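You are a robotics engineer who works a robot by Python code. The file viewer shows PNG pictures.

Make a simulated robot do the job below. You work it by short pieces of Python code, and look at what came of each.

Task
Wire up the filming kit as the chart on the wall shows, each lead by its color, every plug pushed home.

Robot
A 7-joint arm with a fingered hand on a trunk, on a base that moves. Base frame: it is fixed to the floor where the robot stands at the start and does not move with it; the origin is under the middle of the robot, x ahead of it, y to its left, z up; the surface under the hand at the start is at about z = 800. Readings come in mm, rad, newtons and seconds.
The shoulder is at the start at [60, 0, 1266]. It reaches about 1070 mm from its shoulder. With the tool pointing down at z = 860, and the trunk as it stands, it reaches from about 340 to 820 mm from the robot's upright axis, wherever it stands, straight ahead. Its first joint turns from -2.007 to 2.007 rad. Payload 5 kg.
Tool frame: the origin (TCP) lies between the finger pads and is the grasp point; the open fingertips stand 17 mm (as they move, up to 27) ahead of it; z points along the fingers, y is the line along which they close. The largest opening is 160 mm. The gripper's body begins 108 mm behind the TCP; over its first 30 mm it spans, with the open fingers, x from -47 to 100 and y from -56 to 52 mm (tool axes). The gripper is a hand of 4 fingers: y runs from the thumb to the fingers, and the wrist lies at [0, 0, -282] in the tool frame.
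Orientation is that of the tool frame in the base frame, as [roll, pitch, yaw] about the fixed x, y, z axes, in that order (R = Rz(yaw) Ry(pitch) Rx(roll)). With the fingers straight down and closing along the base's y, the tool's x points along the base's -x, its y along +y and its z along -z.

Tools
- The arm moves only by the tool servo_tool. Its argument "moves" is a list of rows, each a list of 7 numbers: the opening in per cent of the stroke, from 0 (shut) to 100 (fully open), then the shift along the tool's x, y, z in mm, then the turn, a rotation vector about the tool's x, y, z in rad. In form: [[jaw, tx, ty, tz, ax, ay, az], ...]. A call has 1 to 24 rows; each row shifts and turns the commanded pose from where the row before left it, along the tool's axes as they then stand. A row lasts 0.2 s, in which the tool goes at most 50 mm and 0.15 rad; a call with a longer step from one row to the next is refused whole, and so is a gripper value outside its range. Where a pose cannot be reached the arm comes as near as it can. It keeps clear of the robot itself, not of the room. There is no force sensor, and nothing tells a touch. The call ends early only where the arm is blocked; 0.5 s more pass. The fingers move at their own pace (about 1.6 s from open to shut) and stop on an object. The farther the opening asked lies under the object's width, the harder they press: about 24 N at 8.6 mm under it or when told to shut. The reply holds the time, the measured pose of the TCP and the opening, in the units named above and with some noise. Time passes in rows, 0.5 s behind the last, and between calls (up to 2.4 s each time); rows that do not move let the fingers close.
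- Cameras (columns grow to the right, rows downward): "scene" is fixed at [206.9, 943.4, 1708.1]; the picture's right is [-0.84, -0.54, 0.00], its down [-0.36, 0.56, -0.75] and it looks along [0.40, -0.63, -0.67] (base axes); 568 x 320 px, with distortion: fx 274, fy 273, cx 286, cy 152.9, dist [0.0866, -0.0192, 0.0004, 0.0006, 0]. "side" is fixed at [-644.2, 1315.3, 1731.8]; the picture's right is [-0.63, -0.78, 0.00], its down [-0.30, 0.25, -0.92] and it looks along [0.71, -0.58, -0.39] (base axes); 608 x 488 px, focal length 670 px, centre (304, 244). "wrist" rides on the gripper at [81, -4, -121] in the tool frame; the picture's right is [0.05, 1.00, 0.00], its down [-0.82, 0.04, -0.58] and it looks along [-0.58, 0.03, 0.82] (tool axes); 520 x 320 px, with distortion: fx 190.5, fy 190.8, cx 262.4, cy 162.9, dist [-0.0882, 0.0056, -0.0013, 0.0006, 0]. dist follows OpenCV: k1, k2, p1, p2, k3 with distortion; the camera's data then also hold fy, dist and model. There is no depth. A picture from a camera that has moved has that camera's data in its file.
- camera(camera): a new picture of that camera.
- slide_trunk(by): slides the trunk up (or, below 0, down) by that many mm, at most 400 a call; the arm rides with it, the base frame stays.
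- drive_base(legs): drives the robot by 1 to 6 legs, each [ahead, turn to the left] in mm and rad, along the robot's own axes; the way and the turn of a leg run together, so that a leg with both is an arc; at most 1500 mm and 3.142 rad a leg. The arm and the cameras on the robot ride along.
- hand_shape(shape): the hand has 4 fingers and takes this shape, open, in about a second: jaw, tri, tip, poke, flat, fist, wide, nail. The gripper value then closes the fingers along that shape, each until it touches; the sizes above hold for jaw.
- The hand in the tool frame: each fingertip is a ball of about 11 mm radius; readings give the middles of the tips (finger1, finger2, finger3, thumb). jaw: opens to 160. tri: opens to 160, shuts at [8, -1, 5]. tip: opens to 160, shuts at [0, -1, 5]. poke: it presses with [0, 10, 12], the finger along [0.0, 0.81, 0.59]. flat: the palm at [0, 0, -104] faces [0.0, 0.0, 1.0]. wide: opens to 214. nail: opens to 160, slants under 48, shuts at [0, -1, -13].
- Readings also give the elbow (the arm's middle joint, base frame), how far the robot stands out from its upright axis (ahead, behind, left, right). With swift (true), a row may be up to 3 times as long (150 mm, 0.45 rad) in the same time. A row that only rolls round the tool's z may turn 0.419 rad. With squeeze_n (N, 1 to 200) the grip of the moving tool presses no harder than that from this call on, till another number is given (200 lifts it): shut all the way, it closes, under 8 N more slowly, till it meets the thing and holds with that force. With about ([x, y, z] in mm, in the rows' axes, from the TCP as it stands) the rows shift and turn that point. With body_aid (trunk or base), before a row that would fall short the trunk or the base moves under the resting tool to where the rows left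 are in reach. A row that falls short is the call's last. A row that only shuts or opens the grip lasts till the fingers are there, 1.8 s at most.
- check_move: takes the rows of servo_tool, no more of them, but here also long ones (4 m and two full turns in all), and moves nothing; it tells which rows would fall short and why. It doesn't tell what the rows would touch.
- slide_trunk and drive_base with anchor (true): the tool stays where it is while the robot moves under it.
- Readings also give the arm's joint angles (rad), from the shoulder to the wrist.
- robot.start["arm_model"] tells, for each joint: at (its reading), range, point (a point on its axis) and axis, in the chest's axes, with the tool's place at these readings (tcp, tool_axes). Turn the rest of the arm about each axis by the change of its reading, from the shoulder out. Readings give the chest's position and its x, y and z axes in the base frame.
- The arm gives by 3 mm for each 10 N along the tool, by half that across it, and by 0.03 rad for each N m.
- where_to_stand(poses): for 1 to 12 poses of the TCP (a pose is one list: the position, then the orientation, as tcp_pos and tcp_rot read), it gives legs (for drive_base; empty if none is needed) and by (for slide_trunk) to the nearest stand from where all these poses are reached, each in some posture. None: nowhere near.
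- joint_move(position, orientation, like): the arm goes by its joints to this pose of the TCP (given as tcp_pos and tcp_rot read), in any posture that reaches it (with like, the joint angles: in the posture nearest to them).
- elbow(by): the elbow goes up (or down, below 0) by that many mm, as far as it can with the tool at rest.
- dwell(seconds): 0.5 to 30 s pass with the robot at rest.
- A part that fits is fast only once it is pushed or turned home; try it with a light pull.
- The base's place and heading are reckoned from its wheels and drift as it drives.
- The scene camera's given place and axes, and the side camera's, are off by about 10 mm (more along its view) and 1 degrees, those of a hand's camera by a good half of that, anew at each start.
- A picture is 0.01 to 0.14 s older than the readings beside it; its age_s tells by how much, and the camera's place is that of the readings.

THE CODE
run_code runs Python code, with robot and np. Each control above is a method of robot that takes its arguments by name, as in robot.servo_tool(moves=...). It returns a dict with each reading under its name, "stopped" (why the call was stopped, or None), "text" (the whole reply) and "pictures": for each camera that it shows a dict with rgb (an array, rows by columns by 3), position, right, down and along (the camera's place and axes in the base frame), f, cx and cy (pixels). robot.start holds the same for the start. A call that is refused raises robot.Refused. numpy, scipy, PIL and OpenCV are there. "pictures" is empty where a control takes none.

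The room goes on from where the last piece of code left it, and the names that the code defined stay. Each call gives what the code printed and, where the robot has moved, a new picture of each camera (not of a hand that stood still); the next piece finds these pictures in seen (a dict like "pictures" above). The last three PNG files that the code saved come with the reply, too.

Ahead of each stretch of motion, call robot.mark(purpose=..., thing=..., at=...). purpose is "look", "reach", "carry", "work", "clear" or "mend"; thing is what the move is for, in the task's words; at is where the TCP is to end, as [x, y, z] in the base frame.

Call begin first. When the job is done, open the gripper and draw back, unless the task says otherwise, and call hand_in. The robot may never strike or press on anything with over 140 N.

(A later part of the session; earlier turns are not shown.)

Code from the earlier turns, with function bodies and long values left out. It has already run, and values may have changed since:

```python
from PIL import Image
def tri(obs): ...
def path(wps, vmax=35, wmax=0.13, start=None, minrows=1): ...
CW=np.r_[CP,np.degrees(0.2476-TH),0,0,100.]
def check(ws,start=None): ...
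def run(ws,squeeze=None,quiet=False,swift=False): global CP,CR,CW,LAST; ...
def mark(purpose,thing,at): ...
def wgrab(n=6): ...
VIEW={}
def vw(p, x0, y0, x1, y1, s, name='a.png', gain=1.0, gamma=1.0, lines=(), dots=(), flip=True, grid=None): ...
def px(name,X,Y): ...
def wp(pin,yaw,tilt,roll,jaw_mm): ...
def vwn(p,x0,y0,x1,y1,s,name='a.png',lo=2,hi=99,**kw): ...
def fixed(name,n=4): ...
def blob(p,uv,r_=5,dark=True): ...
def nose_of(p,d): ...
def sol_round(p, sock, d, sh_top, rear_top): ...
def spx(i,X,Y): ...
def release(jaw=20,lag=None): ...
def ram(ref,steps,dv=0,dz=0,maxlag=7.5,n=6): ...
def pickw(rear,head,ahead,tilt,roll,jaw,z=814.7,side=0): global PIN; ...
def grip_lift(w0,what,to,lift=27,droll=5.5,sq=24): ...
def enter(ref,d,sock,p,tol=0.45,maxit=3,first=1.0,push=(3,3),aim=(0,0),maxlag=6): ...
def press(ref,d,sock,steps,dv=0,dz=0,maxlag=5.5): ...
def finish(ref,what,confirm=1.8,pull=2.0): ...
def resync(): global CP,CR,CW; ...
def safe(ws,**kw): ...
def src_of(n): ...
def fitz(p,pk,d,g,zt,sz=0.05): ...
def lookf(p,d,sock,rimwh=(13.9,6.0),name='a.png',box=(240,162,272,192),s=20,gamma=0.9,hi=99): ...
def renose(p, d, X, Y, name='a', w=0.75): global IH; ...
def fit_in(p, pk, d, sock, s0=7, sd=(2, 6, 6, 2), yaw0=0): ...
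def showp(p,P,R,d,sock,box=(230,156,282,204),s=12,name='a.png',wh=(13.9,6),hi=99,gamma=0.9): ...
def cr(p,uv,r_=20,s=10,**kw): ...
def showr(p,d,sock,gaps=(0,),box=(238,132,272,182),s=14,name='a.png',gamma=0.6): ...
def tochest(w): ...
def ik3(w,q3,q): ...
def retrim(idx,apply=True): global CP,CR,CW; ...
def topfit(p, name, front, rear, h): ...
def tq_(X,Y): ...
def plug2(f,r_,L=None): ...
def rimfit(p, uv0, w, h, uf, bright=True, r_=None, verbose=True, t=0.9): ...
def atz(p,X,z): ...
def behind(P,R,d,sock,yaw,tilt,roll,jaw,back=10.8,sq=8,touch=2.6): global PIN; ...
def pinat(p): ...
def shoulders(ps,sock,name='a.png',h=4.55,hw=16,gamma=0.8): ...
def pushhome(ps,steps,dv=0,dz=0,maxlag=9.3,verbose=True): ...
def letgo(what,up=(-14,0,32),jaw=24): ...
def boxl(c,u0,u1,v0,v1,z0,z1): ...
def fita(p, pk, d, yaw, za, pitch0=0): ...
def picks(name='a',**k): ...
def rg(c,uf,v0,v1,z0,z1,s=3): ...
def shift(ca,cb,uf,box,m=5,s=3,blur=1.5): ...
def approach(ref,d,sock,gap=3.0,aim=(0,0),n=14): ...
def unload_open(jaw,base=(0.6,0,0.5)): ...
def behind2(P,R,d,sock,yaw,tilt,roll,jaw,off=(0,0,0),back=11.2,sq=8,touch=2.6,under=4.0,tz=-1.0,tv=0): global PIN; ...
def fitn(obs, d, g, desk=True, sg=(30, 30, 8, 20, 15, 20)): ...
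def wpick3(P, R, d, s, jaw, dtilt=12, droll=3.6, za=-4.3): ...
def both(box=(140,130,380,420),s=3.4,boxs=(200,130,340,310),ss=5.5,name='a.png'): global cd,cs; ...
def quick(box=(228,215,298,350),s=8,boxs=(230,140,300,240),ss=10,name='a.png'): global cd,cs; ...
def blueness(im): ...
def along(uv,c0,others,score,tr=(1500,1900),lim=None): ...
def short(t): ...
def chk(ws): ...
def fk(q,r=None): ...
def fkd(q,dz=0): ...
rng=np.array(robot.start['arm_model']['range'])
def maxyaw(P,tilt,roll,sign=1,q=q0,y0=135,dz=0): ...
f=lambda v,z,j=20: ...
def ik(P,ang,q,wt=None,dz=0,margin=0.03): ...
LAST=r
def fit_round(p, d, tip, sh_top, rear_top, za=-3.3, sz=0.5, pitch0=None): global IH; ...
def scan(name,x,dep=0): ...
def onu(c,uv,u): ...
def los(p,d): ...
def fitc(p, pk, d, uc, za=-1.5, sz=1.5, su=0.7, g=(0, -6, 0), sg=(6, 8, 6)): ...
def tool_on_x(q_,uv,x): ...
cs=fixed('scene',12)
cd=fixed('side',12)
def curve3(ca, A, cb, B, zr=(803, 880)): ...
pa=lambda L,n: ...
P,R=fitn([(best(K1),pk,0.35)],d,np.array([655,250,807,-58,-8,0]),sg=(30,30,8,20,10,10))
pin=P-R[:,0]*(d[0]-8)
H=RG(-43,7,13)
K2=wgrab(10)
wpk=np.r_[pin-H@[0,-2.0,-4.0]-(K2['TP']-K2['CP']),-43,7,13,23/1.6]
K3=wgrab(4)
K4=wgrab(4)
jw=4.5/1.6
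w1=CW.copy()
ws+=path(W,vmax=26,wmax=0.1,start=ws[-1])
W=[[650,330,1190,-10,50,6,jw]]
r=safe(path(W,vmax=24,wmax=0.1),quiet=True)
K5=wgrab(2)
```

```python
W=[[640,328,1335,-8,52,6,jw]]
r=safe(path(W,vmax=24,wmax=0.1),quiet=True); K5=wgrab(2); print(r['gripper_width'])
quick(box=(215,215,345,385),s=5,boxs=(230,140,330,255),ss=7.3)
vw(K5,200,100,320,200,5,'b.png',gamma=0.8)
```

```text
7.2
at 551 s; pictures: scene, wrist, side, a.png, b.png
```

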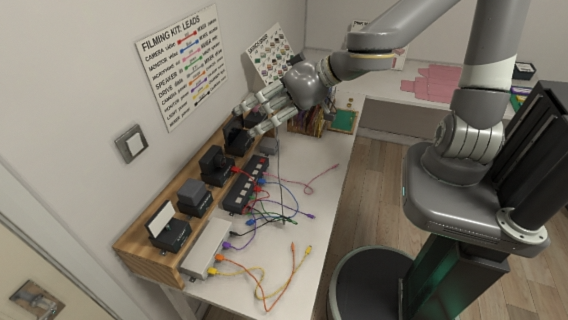

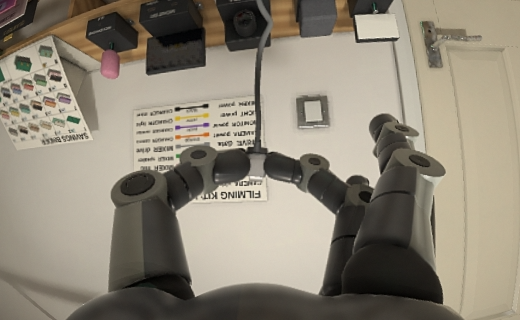

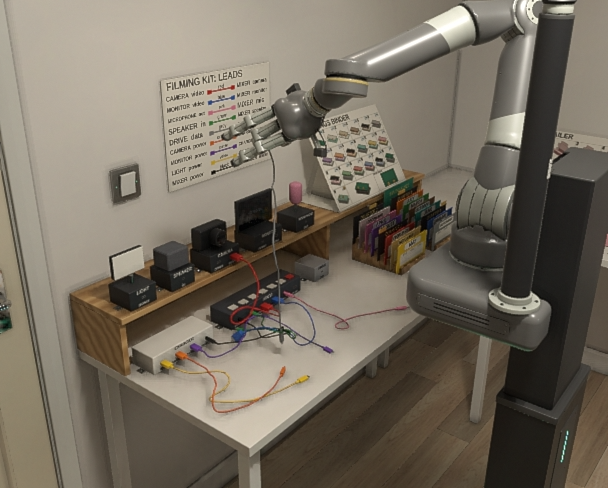

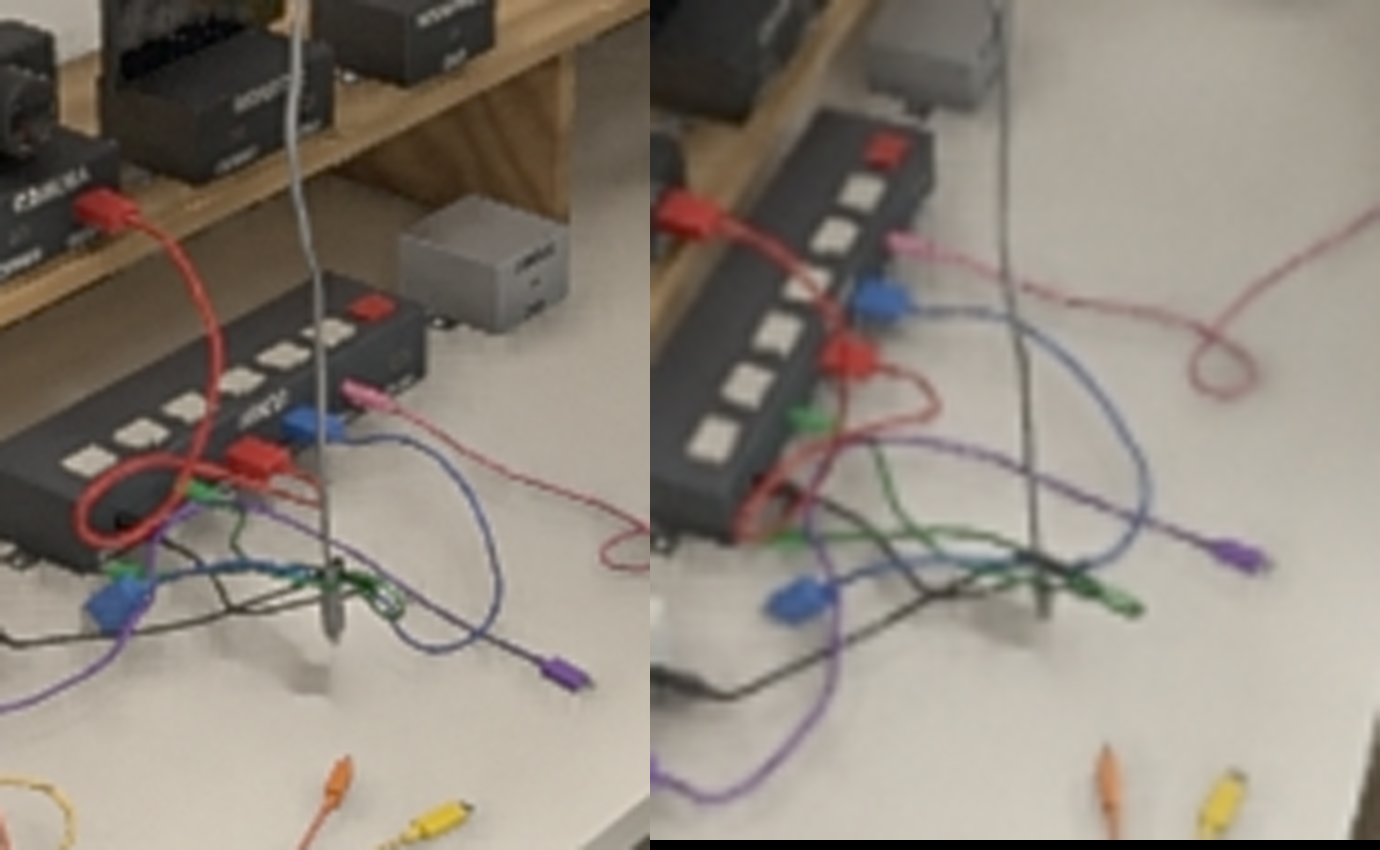

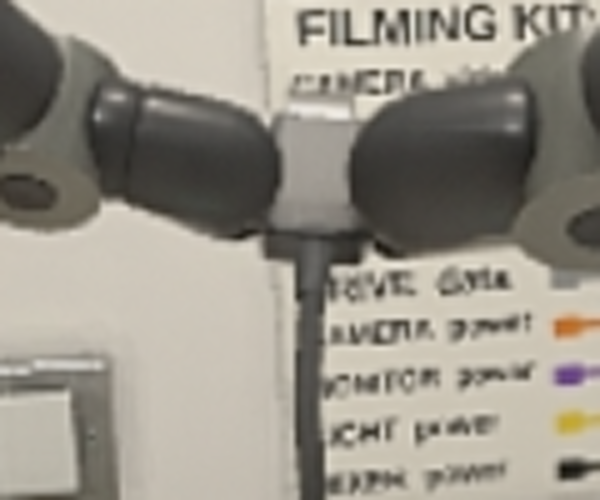

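```python
quick(box=(215,215,345,385),s=5,boxs=(230,140,330,255),ss=7.3)
Image.fromarray(cd['rgb']).resize((1216,976),Image.LANCZOS).save('b.png')
Image.fromarray(cs['rgb']).resize((1420,800),Image.LANCZOS).save('c.png')
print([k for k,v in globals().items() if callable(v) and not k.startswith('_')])
```

```text
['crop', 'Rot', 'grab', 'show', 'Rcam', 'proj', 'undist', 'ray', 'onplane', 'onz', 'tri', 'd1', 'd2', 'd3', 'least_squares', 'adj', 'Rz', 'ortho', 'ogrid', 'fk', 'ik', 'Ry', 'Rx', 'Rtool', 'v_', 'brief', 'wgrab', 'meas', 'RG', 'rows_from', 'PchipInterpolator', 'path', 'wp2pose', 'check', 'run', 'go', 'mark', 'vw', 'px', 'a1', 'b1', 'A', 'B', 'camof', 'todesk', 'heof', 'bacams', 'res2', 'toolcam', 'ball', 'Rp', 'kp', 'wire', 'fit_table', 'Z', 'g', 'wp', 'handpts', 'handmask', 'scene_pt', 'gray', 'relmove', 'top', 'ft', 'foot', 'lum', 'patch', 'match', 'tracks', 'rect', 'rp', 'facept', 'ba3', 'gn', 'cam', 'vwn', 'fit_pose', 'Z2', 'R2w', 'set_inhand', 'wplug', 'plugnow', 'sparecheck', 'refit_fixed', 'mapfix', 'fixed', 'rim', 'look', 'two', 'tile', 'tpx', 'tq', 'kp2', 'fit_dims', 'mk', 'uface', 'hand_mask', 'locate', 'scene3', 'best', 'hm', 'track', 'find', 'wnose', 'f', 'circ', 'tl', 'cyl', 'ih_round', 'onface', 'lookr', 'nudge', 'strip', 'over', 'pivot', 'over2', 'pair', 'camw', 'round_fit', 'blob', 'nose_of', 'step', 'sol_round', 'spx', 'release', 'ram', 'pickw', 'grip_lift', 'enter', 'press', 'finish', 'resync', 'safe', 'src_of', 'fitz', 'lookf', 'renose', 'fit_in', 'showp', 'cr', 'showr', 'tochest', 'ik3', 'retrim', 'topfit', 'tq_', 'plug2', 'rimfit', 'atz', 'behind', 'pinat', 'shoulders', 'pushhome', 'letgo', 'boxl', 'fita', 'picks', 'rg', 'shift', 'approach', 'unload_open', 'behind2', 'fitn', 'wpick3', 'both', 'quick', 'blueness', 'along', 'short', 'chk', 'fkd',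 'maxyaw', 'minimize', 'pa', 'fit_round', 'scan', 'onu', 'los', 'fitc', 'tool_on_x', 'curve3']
at 551 s; pictures: a.png, b.png, c.png
```

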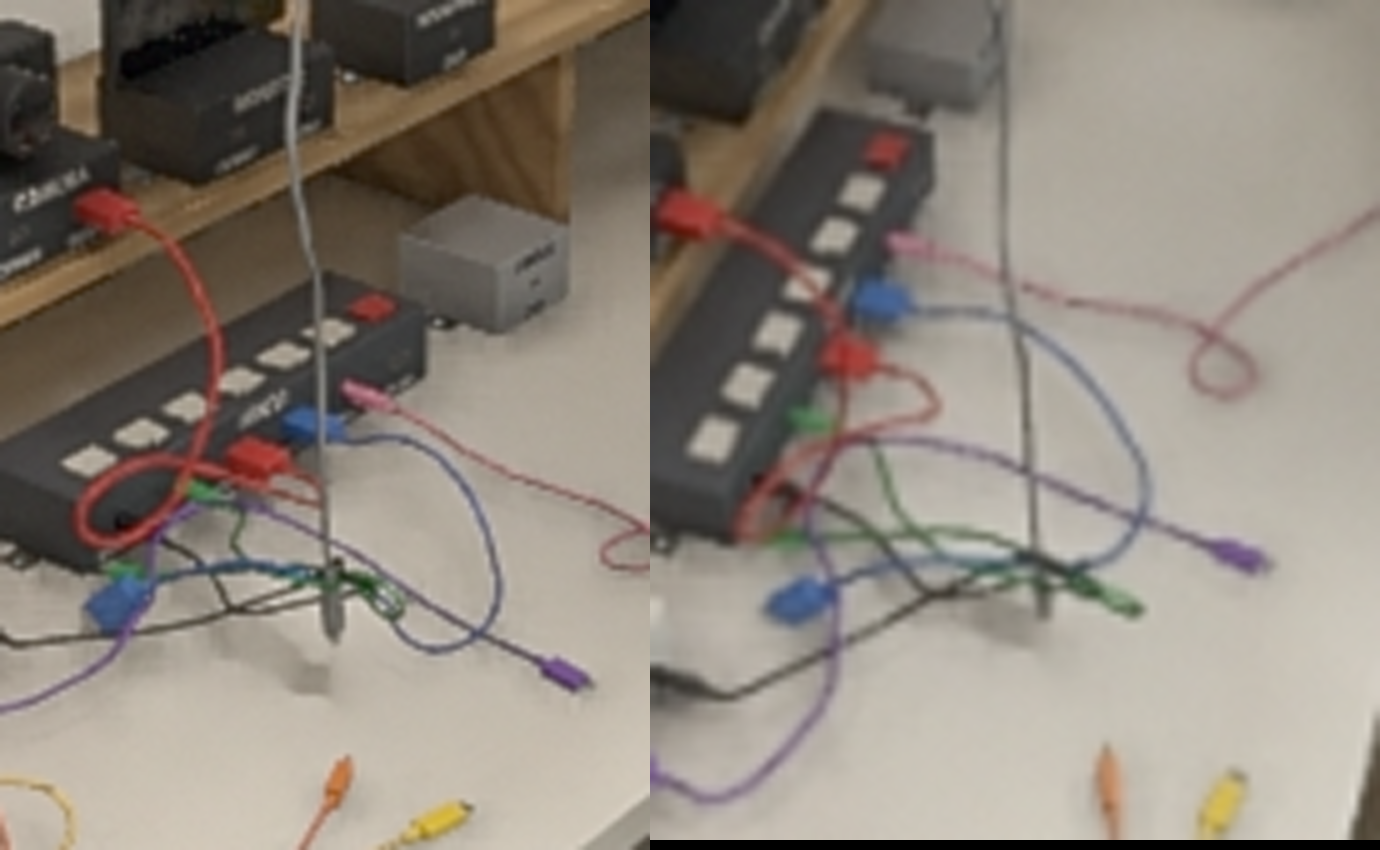

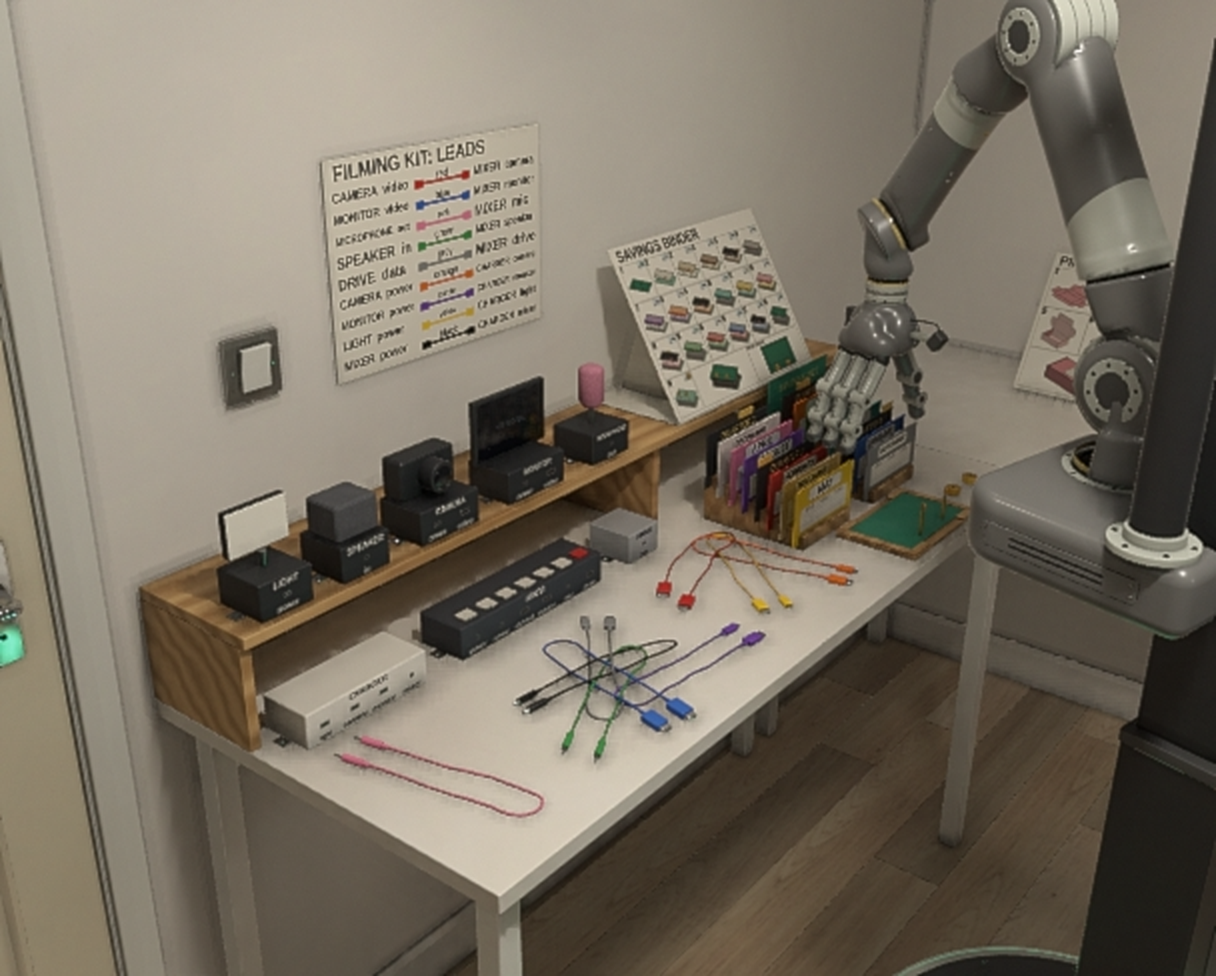

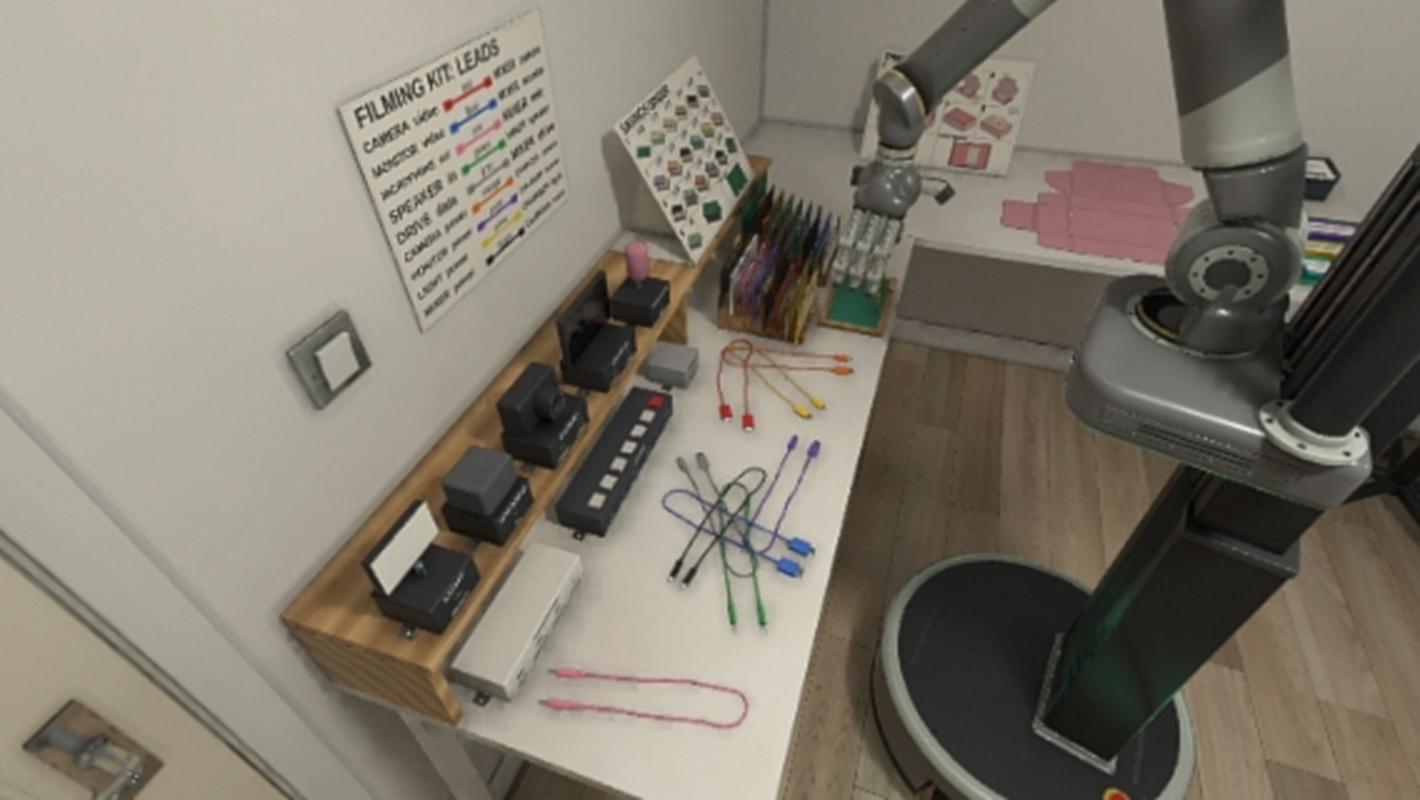

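```python
w1=CW+np.r_[0,0,45,0,0,0,0]
ws=path([w1],vmax=9)
print(short(check(ws)), short(check(path([w1,w1+np.r_[0,0,90,0,0,0,0]]))))
mark('carry','gray lead',w1)
r=safe(ws)
quick(box=(215,215,345,385),s=5,boxs=(230,140,330,255),ss=7.3)
print(r['gripper_width'])
```

```text
ok ok
t 553.1 cmd [ 640.   328.  1380.    -8.    52.     6.     2.8] err [-0.9 -0.4  0.6] [-0.08  0.06 -0.17] w 7.2 q [ 1.56  0.55  2.33  2.22 -1.66  1.17 -0.34] tips [-0.6, 13.9, -10.9] [0.3, -19.2, -13.7]
7.2
at 553 s; pictures: scene, wrist, side, a.png
```

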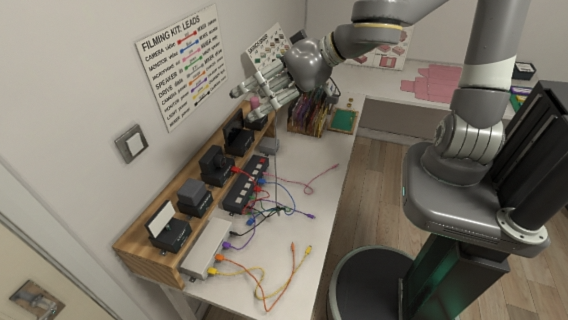

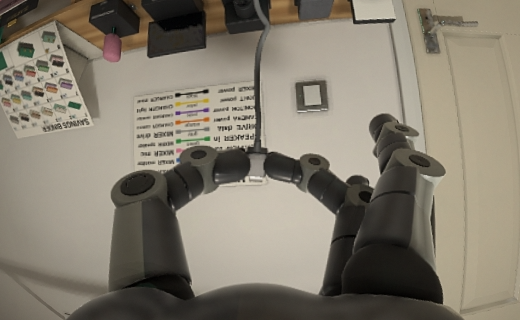

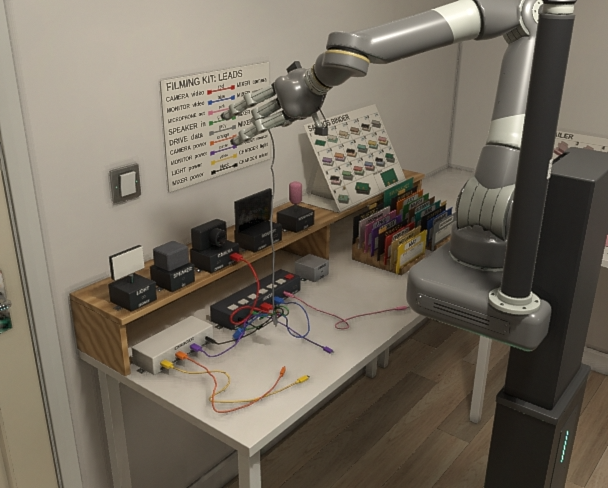

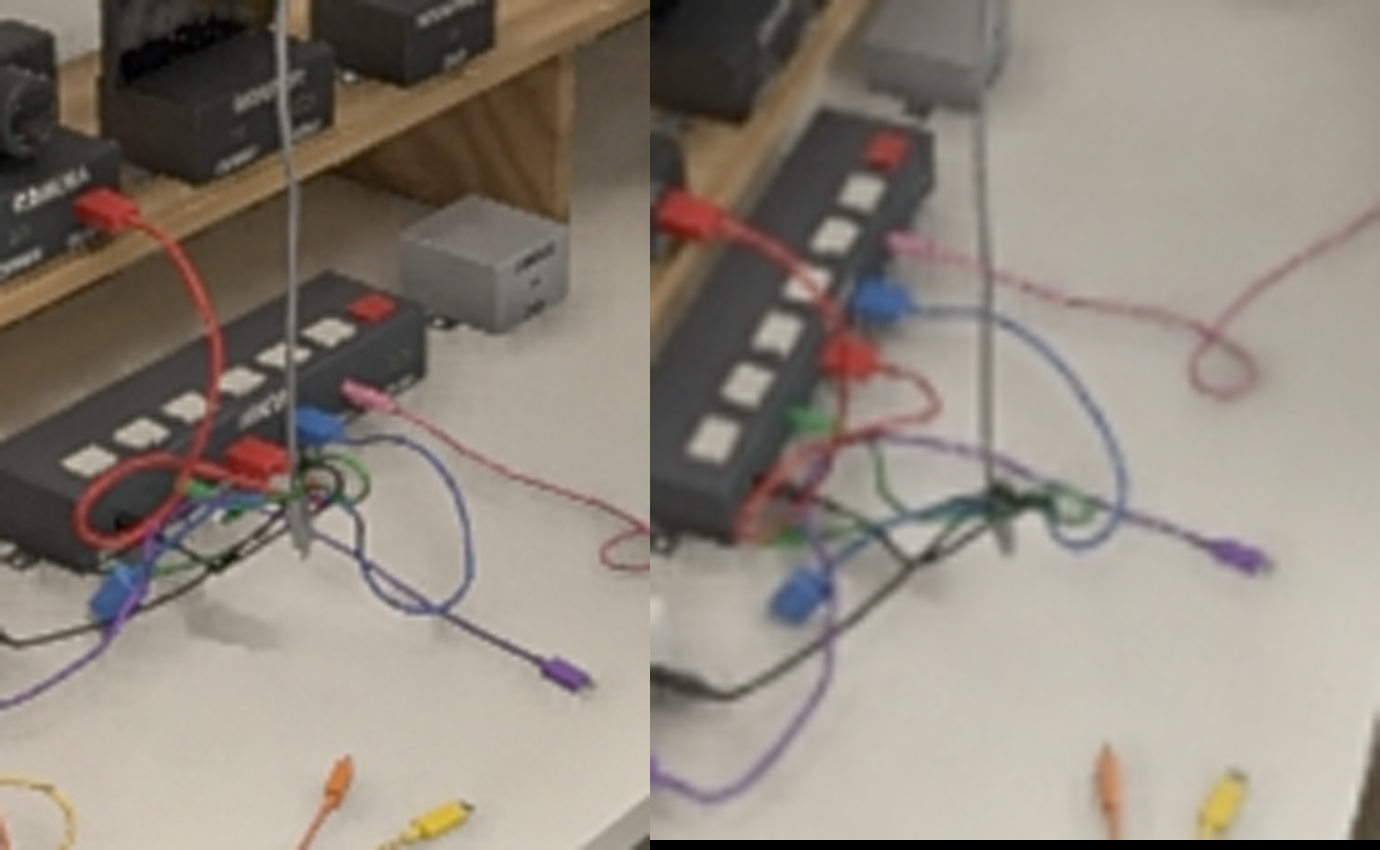

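```python
cd=fixed('side',12); cs=fixed('scene',12)
a=vwn(cd,232,292,316,348,16,'a.png',flip=False,gamma=0.7)
a=vwn(cs,240,185,305,232,20,'b.png',flip=False,gamma=0.7)
print(VIEW['a'],VIEW['b'])
```

```text
(232, 292, 16, 1344, 896, False) (240, 185, 20, 1300, 940, False)
at 553 s; pictures: a.png, b.png
```

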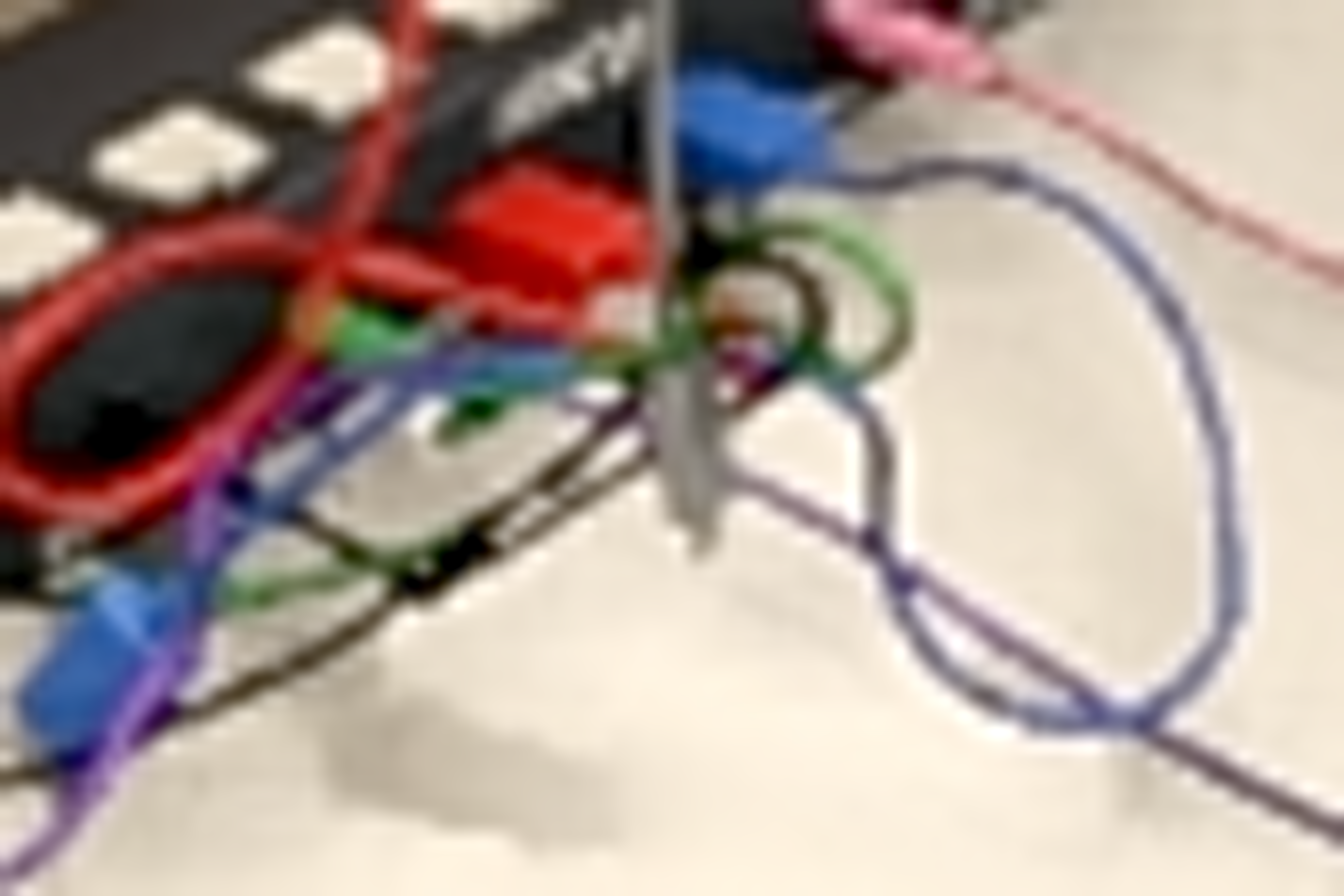

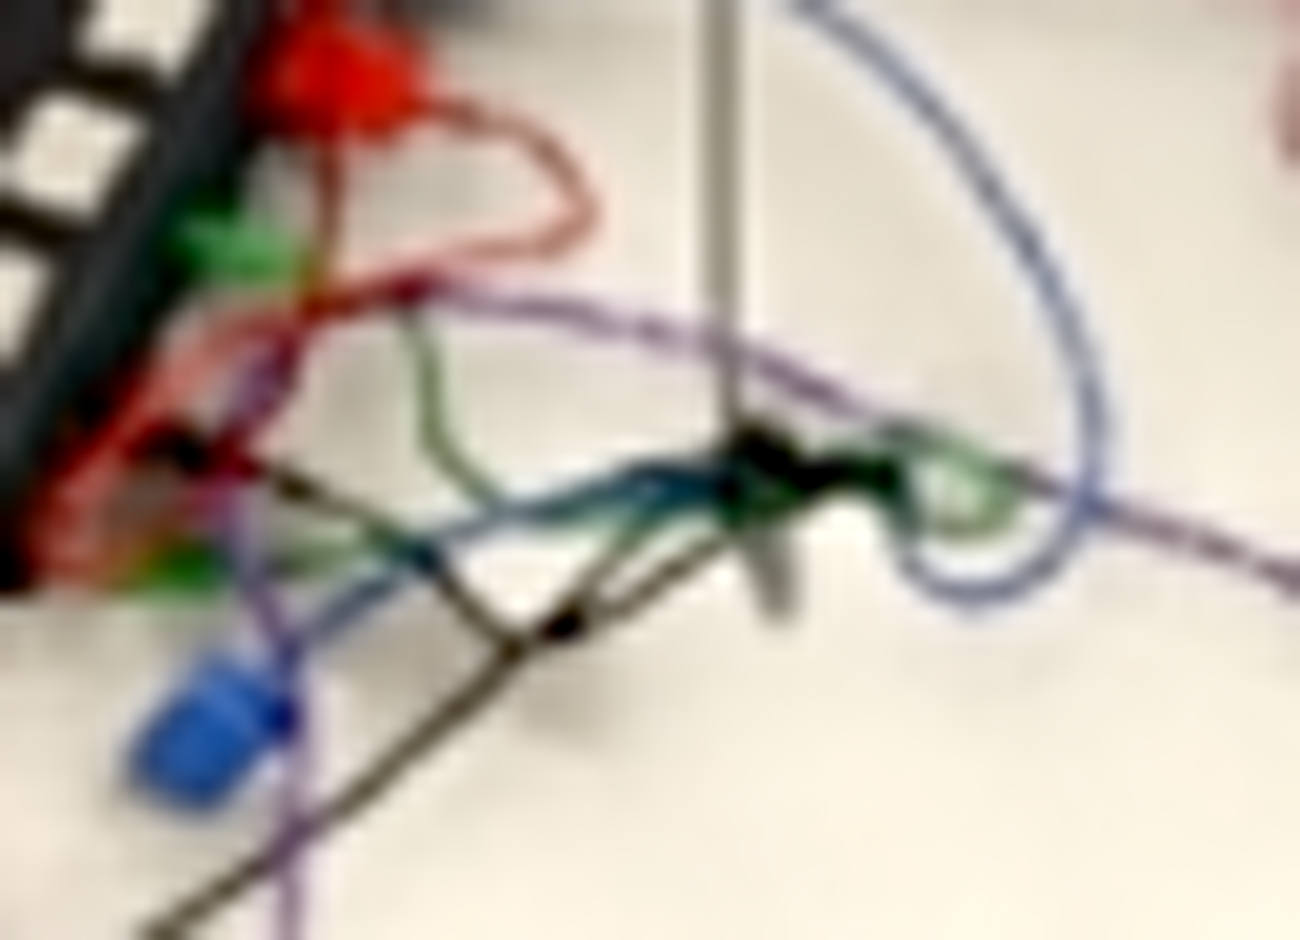

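```python
Pk=tri([(cd,px('a',672,345)),(cs,px('b',745,480))]); Pn=tri([(cd,px('a',702,550)),(cs,px('b',778,615))]); print(Pk,Pn)
def about(yaw,z,tilt=52,c=None,back=38):
    c=np.array([640,328.])-back*np.array([np.cos(np.radians(-8)),np.sin(np.radians(-8))]) if c is None else np.array(c,float)
    h=np.radians(yaw); return np.r_[c+back*np.array([np.cos(h),np.sin(h)]),z,yaw,tilt,6,CW[6]]
for ys in ([-40,-75,-110],[25,60,95]):
    ws=path([about(y,1375) for y in ys]+[about(ys[-1],1430)]); print(ys,short(check(ws)))
print(los(cd,Pk[0]) if 0 else cd['along'],cs['along'])
```

```text
(array([620.193, 330.864, 911.118]), [array([ 0.2, -0.1]), array([-0.1,  0.1])]) (array([613.295, 332.986, 877.883]), [array([-0.1,  0. ]), array([ 0., -0.])])
[-40, -75, -110] ok
[25, 60, 95] ok
[ 0.557 -0.728 -0.4  ] [ 0.237 -0.709 -0.664]
at 553 s; pictures: scene, wrist, side
```

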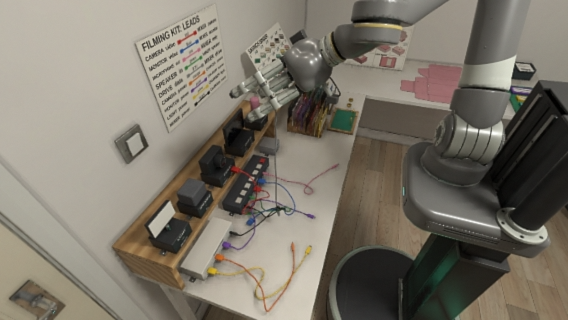

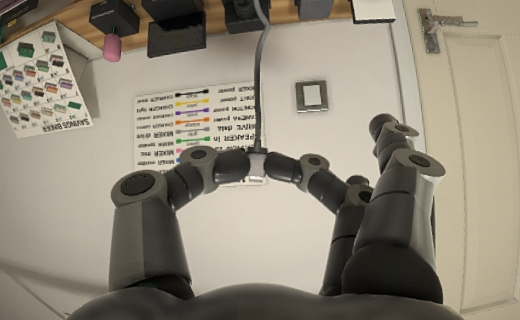

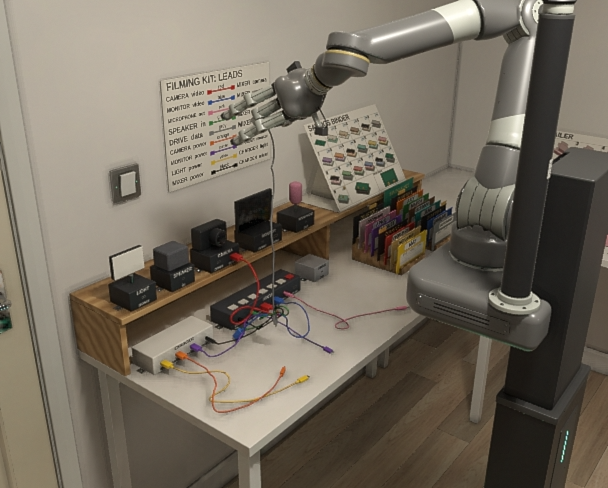

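```python
c_=(612,331)
ws=path([about(-35,1355,c=c_),about(-75,1342,c=c_),about(-102,1350,c=c_),about(-105,1385,c=c_)],vmax=14,wmax=0.14)
print(len(ws)); mark('carry','gray lead',ws[-1])
r=safe(ws)
cd=fixed('side',6); cs=fixed('scene',6)
a=vwn(cd,232,282,316,348,8,None,flip=False,gamma=0.7); b=vwn(cs,240,180,305,232,10,None,flip=False,gamma=0.7)
h=max(a.shape[0],b.shape[0]); pad=lambda x: np.pad(x,((0,h-x.shape[0]),(0,0),(0,0)))
Image.fromarray(np.hstack([pad(a),pad(b)])).save('a.png')
```

```text
16
t 557.8 cmd [ 602.2  294.3 1385.  -105.    52.     6.     2.8] err [0.3 0.2 0.6] [-0.15 -0.15  0.08] w 7.4 q [-0.3   0.42  0.34  1.39 -1.96  2.75 -0.3 ] tips [-0.6, 13.9, -10.9] [0.4, -18.5, -14.2]
at 558 s; pictures: scene, wrist, side, a.png
```

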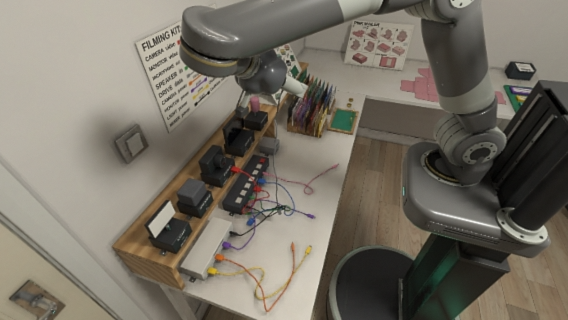

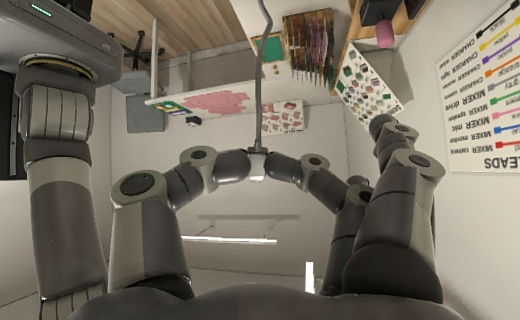

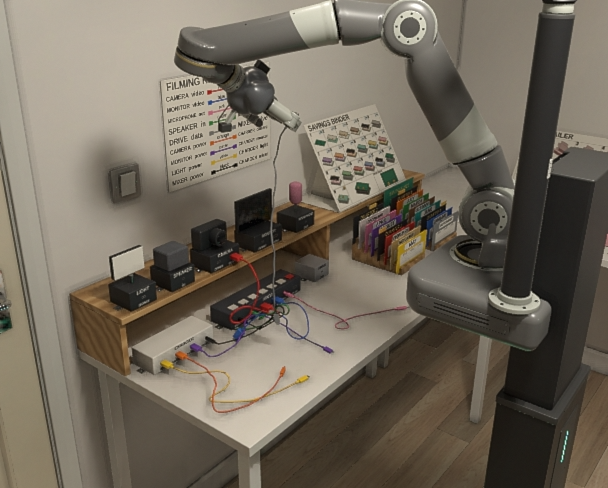

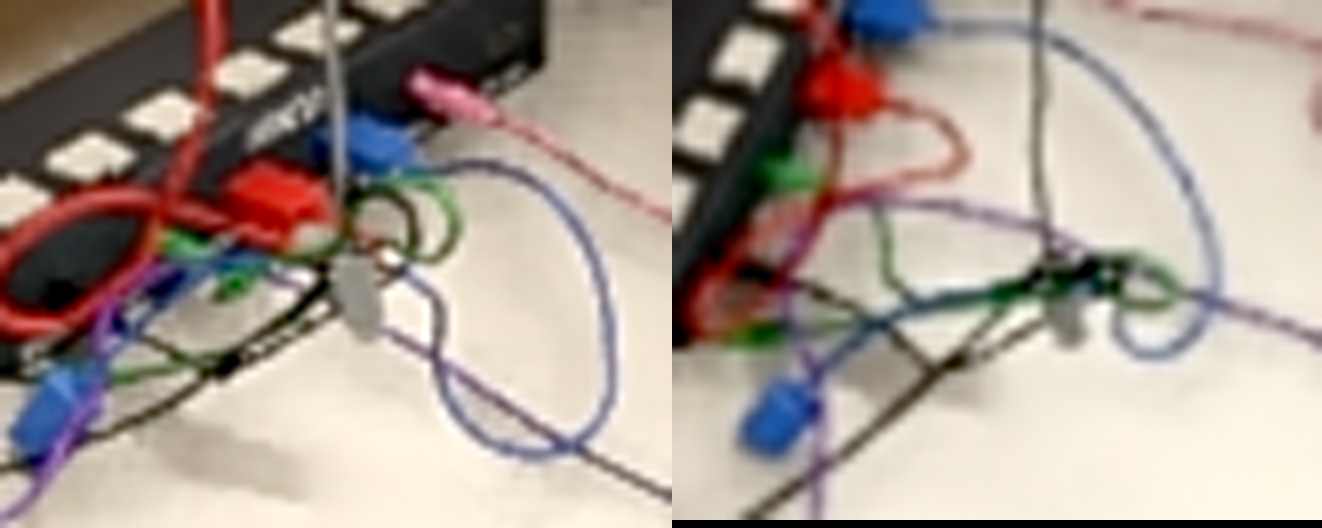

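```python
A0=np.array([735,357,825.])
def pullw(dist,head=-125,el=62,tilt=64,yaw=None):
    h,e=np.radians([head,el]); p=A0+dist*np.array([np.cos(e)*np.cos(h),np.cos(e)*np.sin(h),np.sin(e)])
    return wp(p,head if yaw is None else yaw,tilt,6,4.5)
for head,el,tilt,yaw in [(-125,62,64,-118),(-125,62,58,-115),(-115,58,60,-112),(-125,55,60,-118)]:
    ws=path([pullw(615,head,el,tilt,yaw),pullw(700,head,el,tilt,yaw)]); print(head,el,tilt,ws[-1].round(0),short(check(ws)))
print(rng.round(2),LAST['joint angles'])
```

```text
-125 62 64 [ 547.   83. 1442. -118.   64.    6.    3.] ok
-125 62 58 [ 548.   84. 1441. -115.   58.    6.    3.] ok
-115 58 60 [ 580.   17. 1417. -112.   60.    6.    3.] ok
-125 55 60 [ 506.   24. 1397. -118.   60.    6.    3.] ok
[[-1.95  1.95]
 [-0.31  2.71]
 [-2.57  2.57]
 [ 0.03  2.57]
 [-2.86  2.86]
 [-2.86  2.86]
 [-3.    3.  ]] [-0.298, 0.424, 0.337, 1.386, -1.965, 2.747, -0.304]
at 558 s; pictures: scene, wrist, side
```

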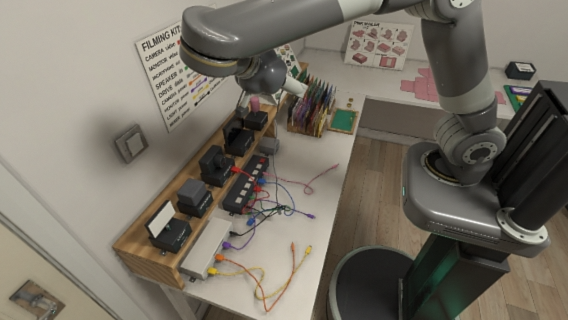

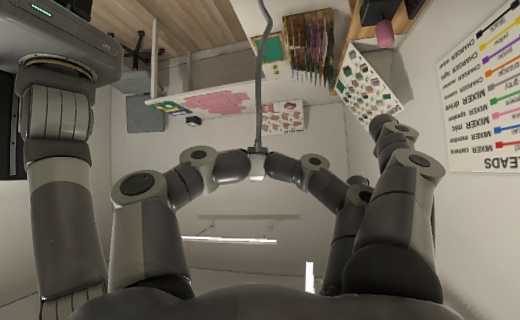

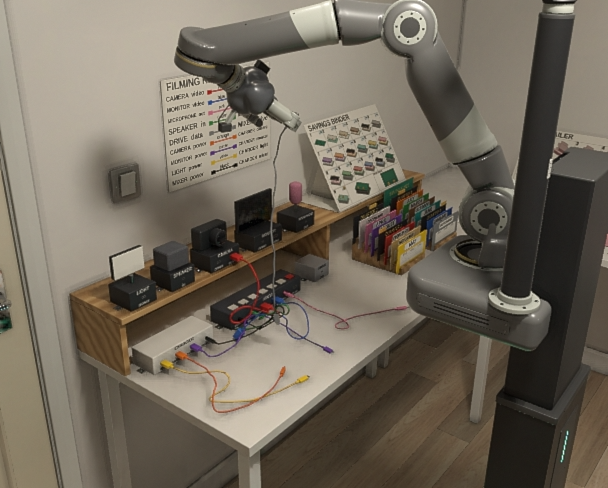

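```python
def zoom2(boxd=(225,255,335,360),boxs=(235,155,315,232),sd=6,ss=8.2,n=4):
    global cd,cs
    cd=fixed('side',n); cs=fixed('scene',n)
    a=vwn(cd,*boxd,sd,'d_.png',flip=False,gamma=0.7); b=vwn(cs,*boxs,ss,'s_.png',flip=False,gamma=0.7)
    h=max(a.shape[0],b.shape[0]); pad=lambda x: np.pad(x,((0,h-x.shape[0]),(0,0),(0,0)))
    import os; os.remove('d_.png'); os.remove('s_.png')
    Image.fromarray(np.hstack([pad(a),pad(b)])).save('a.png'); print('split',a.shape[1])
w1=pullw(630,-125,62,62,-116)
ws=path([w1],vmax=17); print(len(ws),w1); mark('carry','gray lead',w1)
r=safe(ws); zoom2()
```

```text
13 [ 566.342  110.409 1379.708 -116.      62.       6.       2.812]
t 560.9 cmd [ 566.3  110.4 1379.7 -116.    62.     6.     2.8] err [ 0.7 -1.  -1.2] [-0.13 -0.26 -0.1 ] w 7.0 q [-0.09  0.31  0.18  1.65 -1.85  2.5  -0.15] tips [-0.6, 13.9, -10.9] [0.6, -19.0, -12.8]
split 660
at 561 s; pictures: scene, wrist, side, a.png
```

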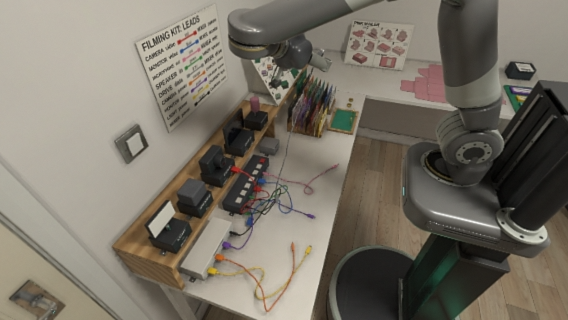

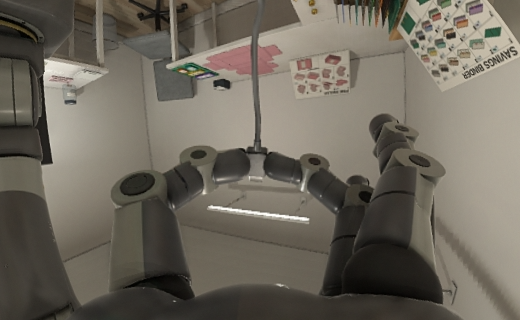

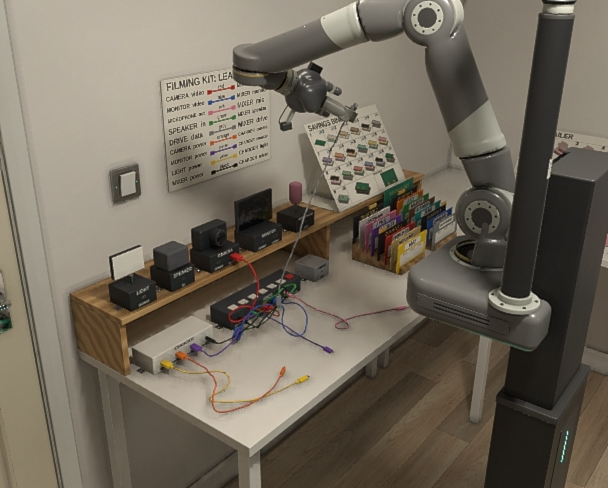

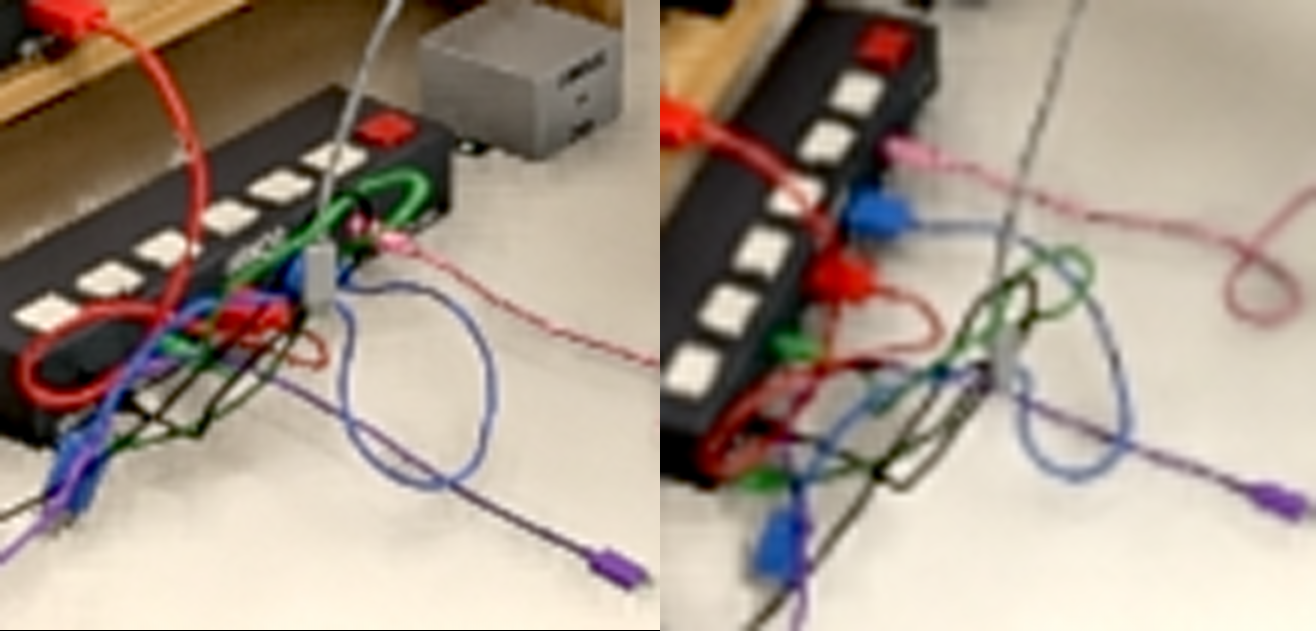

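```python
cd=fixed('side',12); cs=fixed('scene',12)
a=vwn(cd,230,276,314,344,14,'a.png',flip=False,gamma=0.6)
a=vwn(cs,238,178,298,232,17,'b.png',flip=False,gamma=0.7)
```

```text
at 561 s; pictures: a.png, b.png
```

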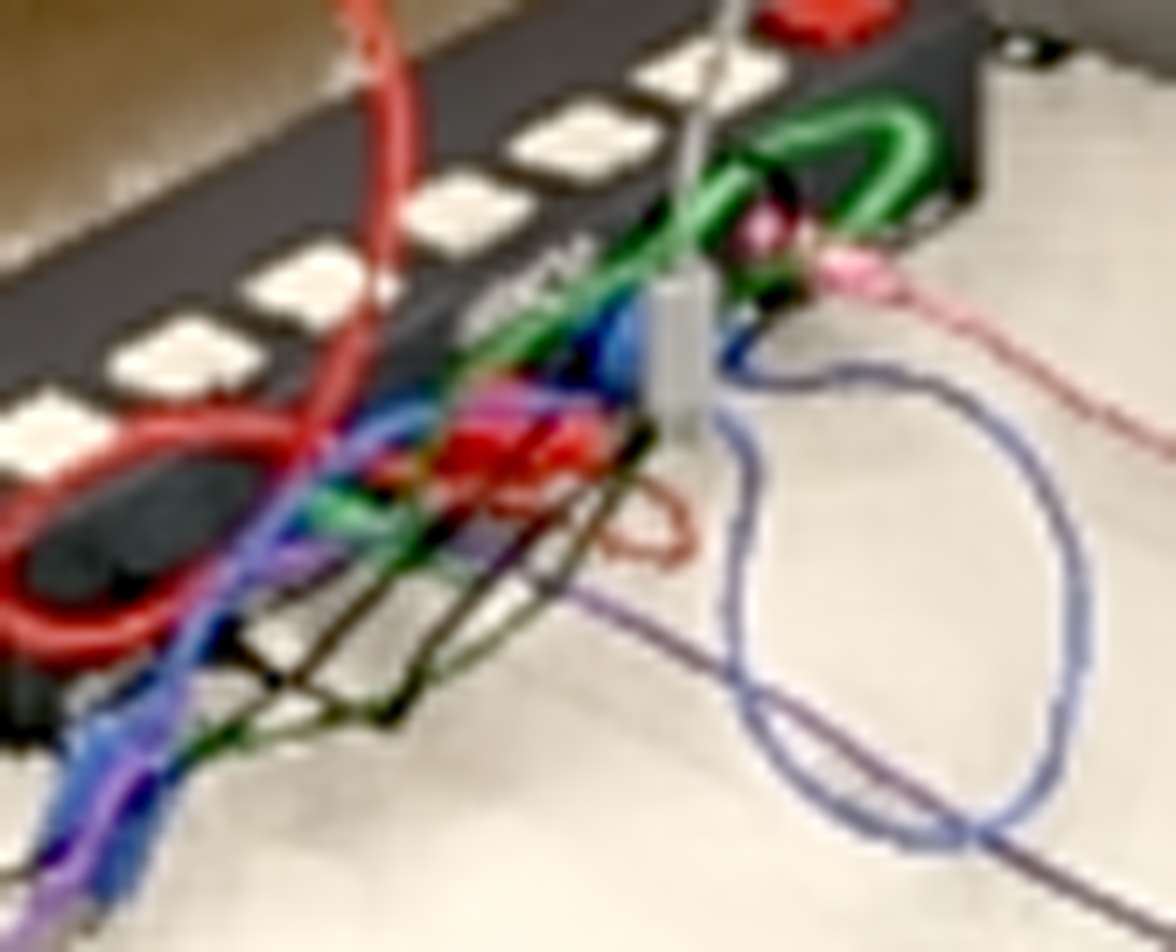

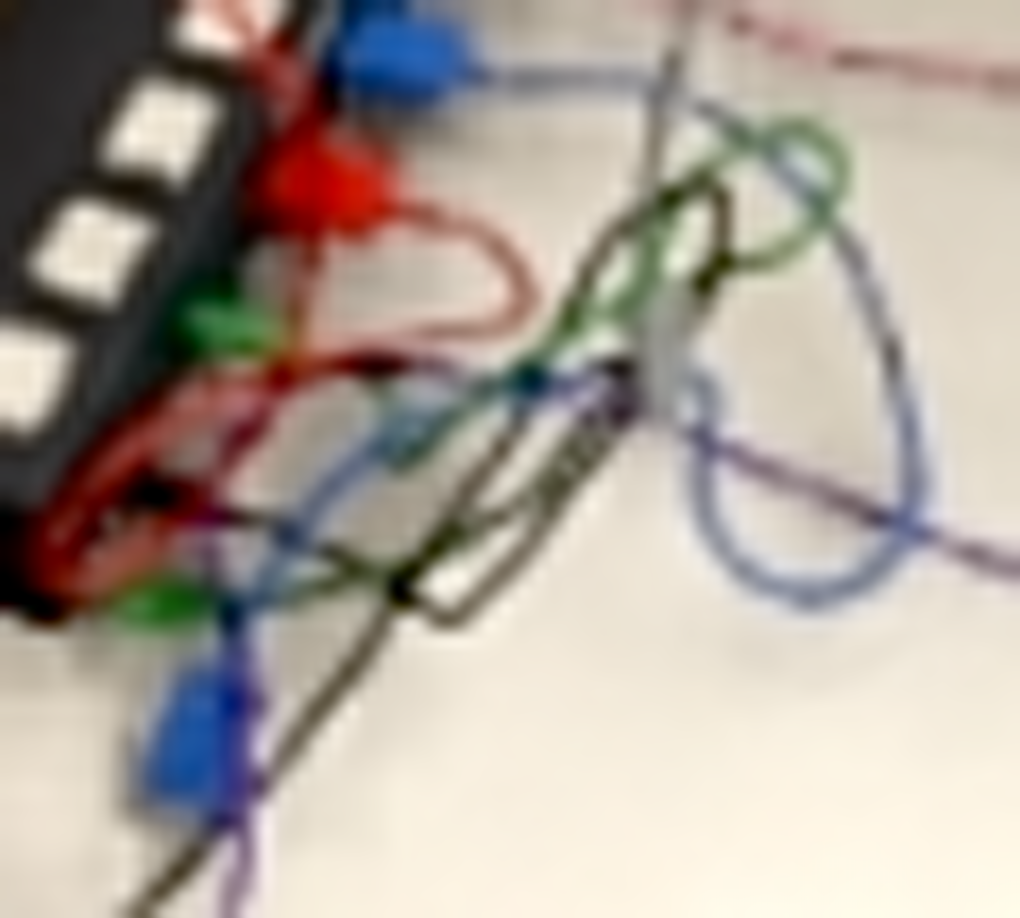

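```python
print(tri([(cd,px('a',682,270)),(cs,px('b',662,285))]),tri([(cd,px('a',680,440)),(cs,px('b',660,420))]),tri([(cd,px('a',765,165)),(cs,px('b',712,180))]))
w1=pullw(657,-125,62,64,-116)
ws=path([w1],vmax=8); print(len(ws),w1)
r=safe(ws); zoom2()
```

```text
(array([633.712, 295.787, 943.31 ]), [array([ 0.3, -0.2]), array([-0.2,  0.2])]) (array([629.838, 304.362, 912.634]), [array([-0.5,  0.2]), array([ 0.3, -0.3])]) (array([628.716, 278.273, 959.124]), [array([ 0.4, -0.2]), array([-0.2,  0.2])])
5 [ 559.033   99.976 1403.668 -116.      64.       6.       2.812]
t 562.5 cmd [ 559.   100.  1403.7 -116.    64.     6.     2.8] err [ 1.6 -0.7  0.1] [-0.04 -0.04  0.18] w 7.0 q [-0.12  0.28  0.12  1.65 -1.93  2.56 -0.25] tips [-0.6, 13.9, -10.9] [0.6, -19.0, -12.8]
split 660
at 563 s; pictures: scene, wrist, side, a.png
```

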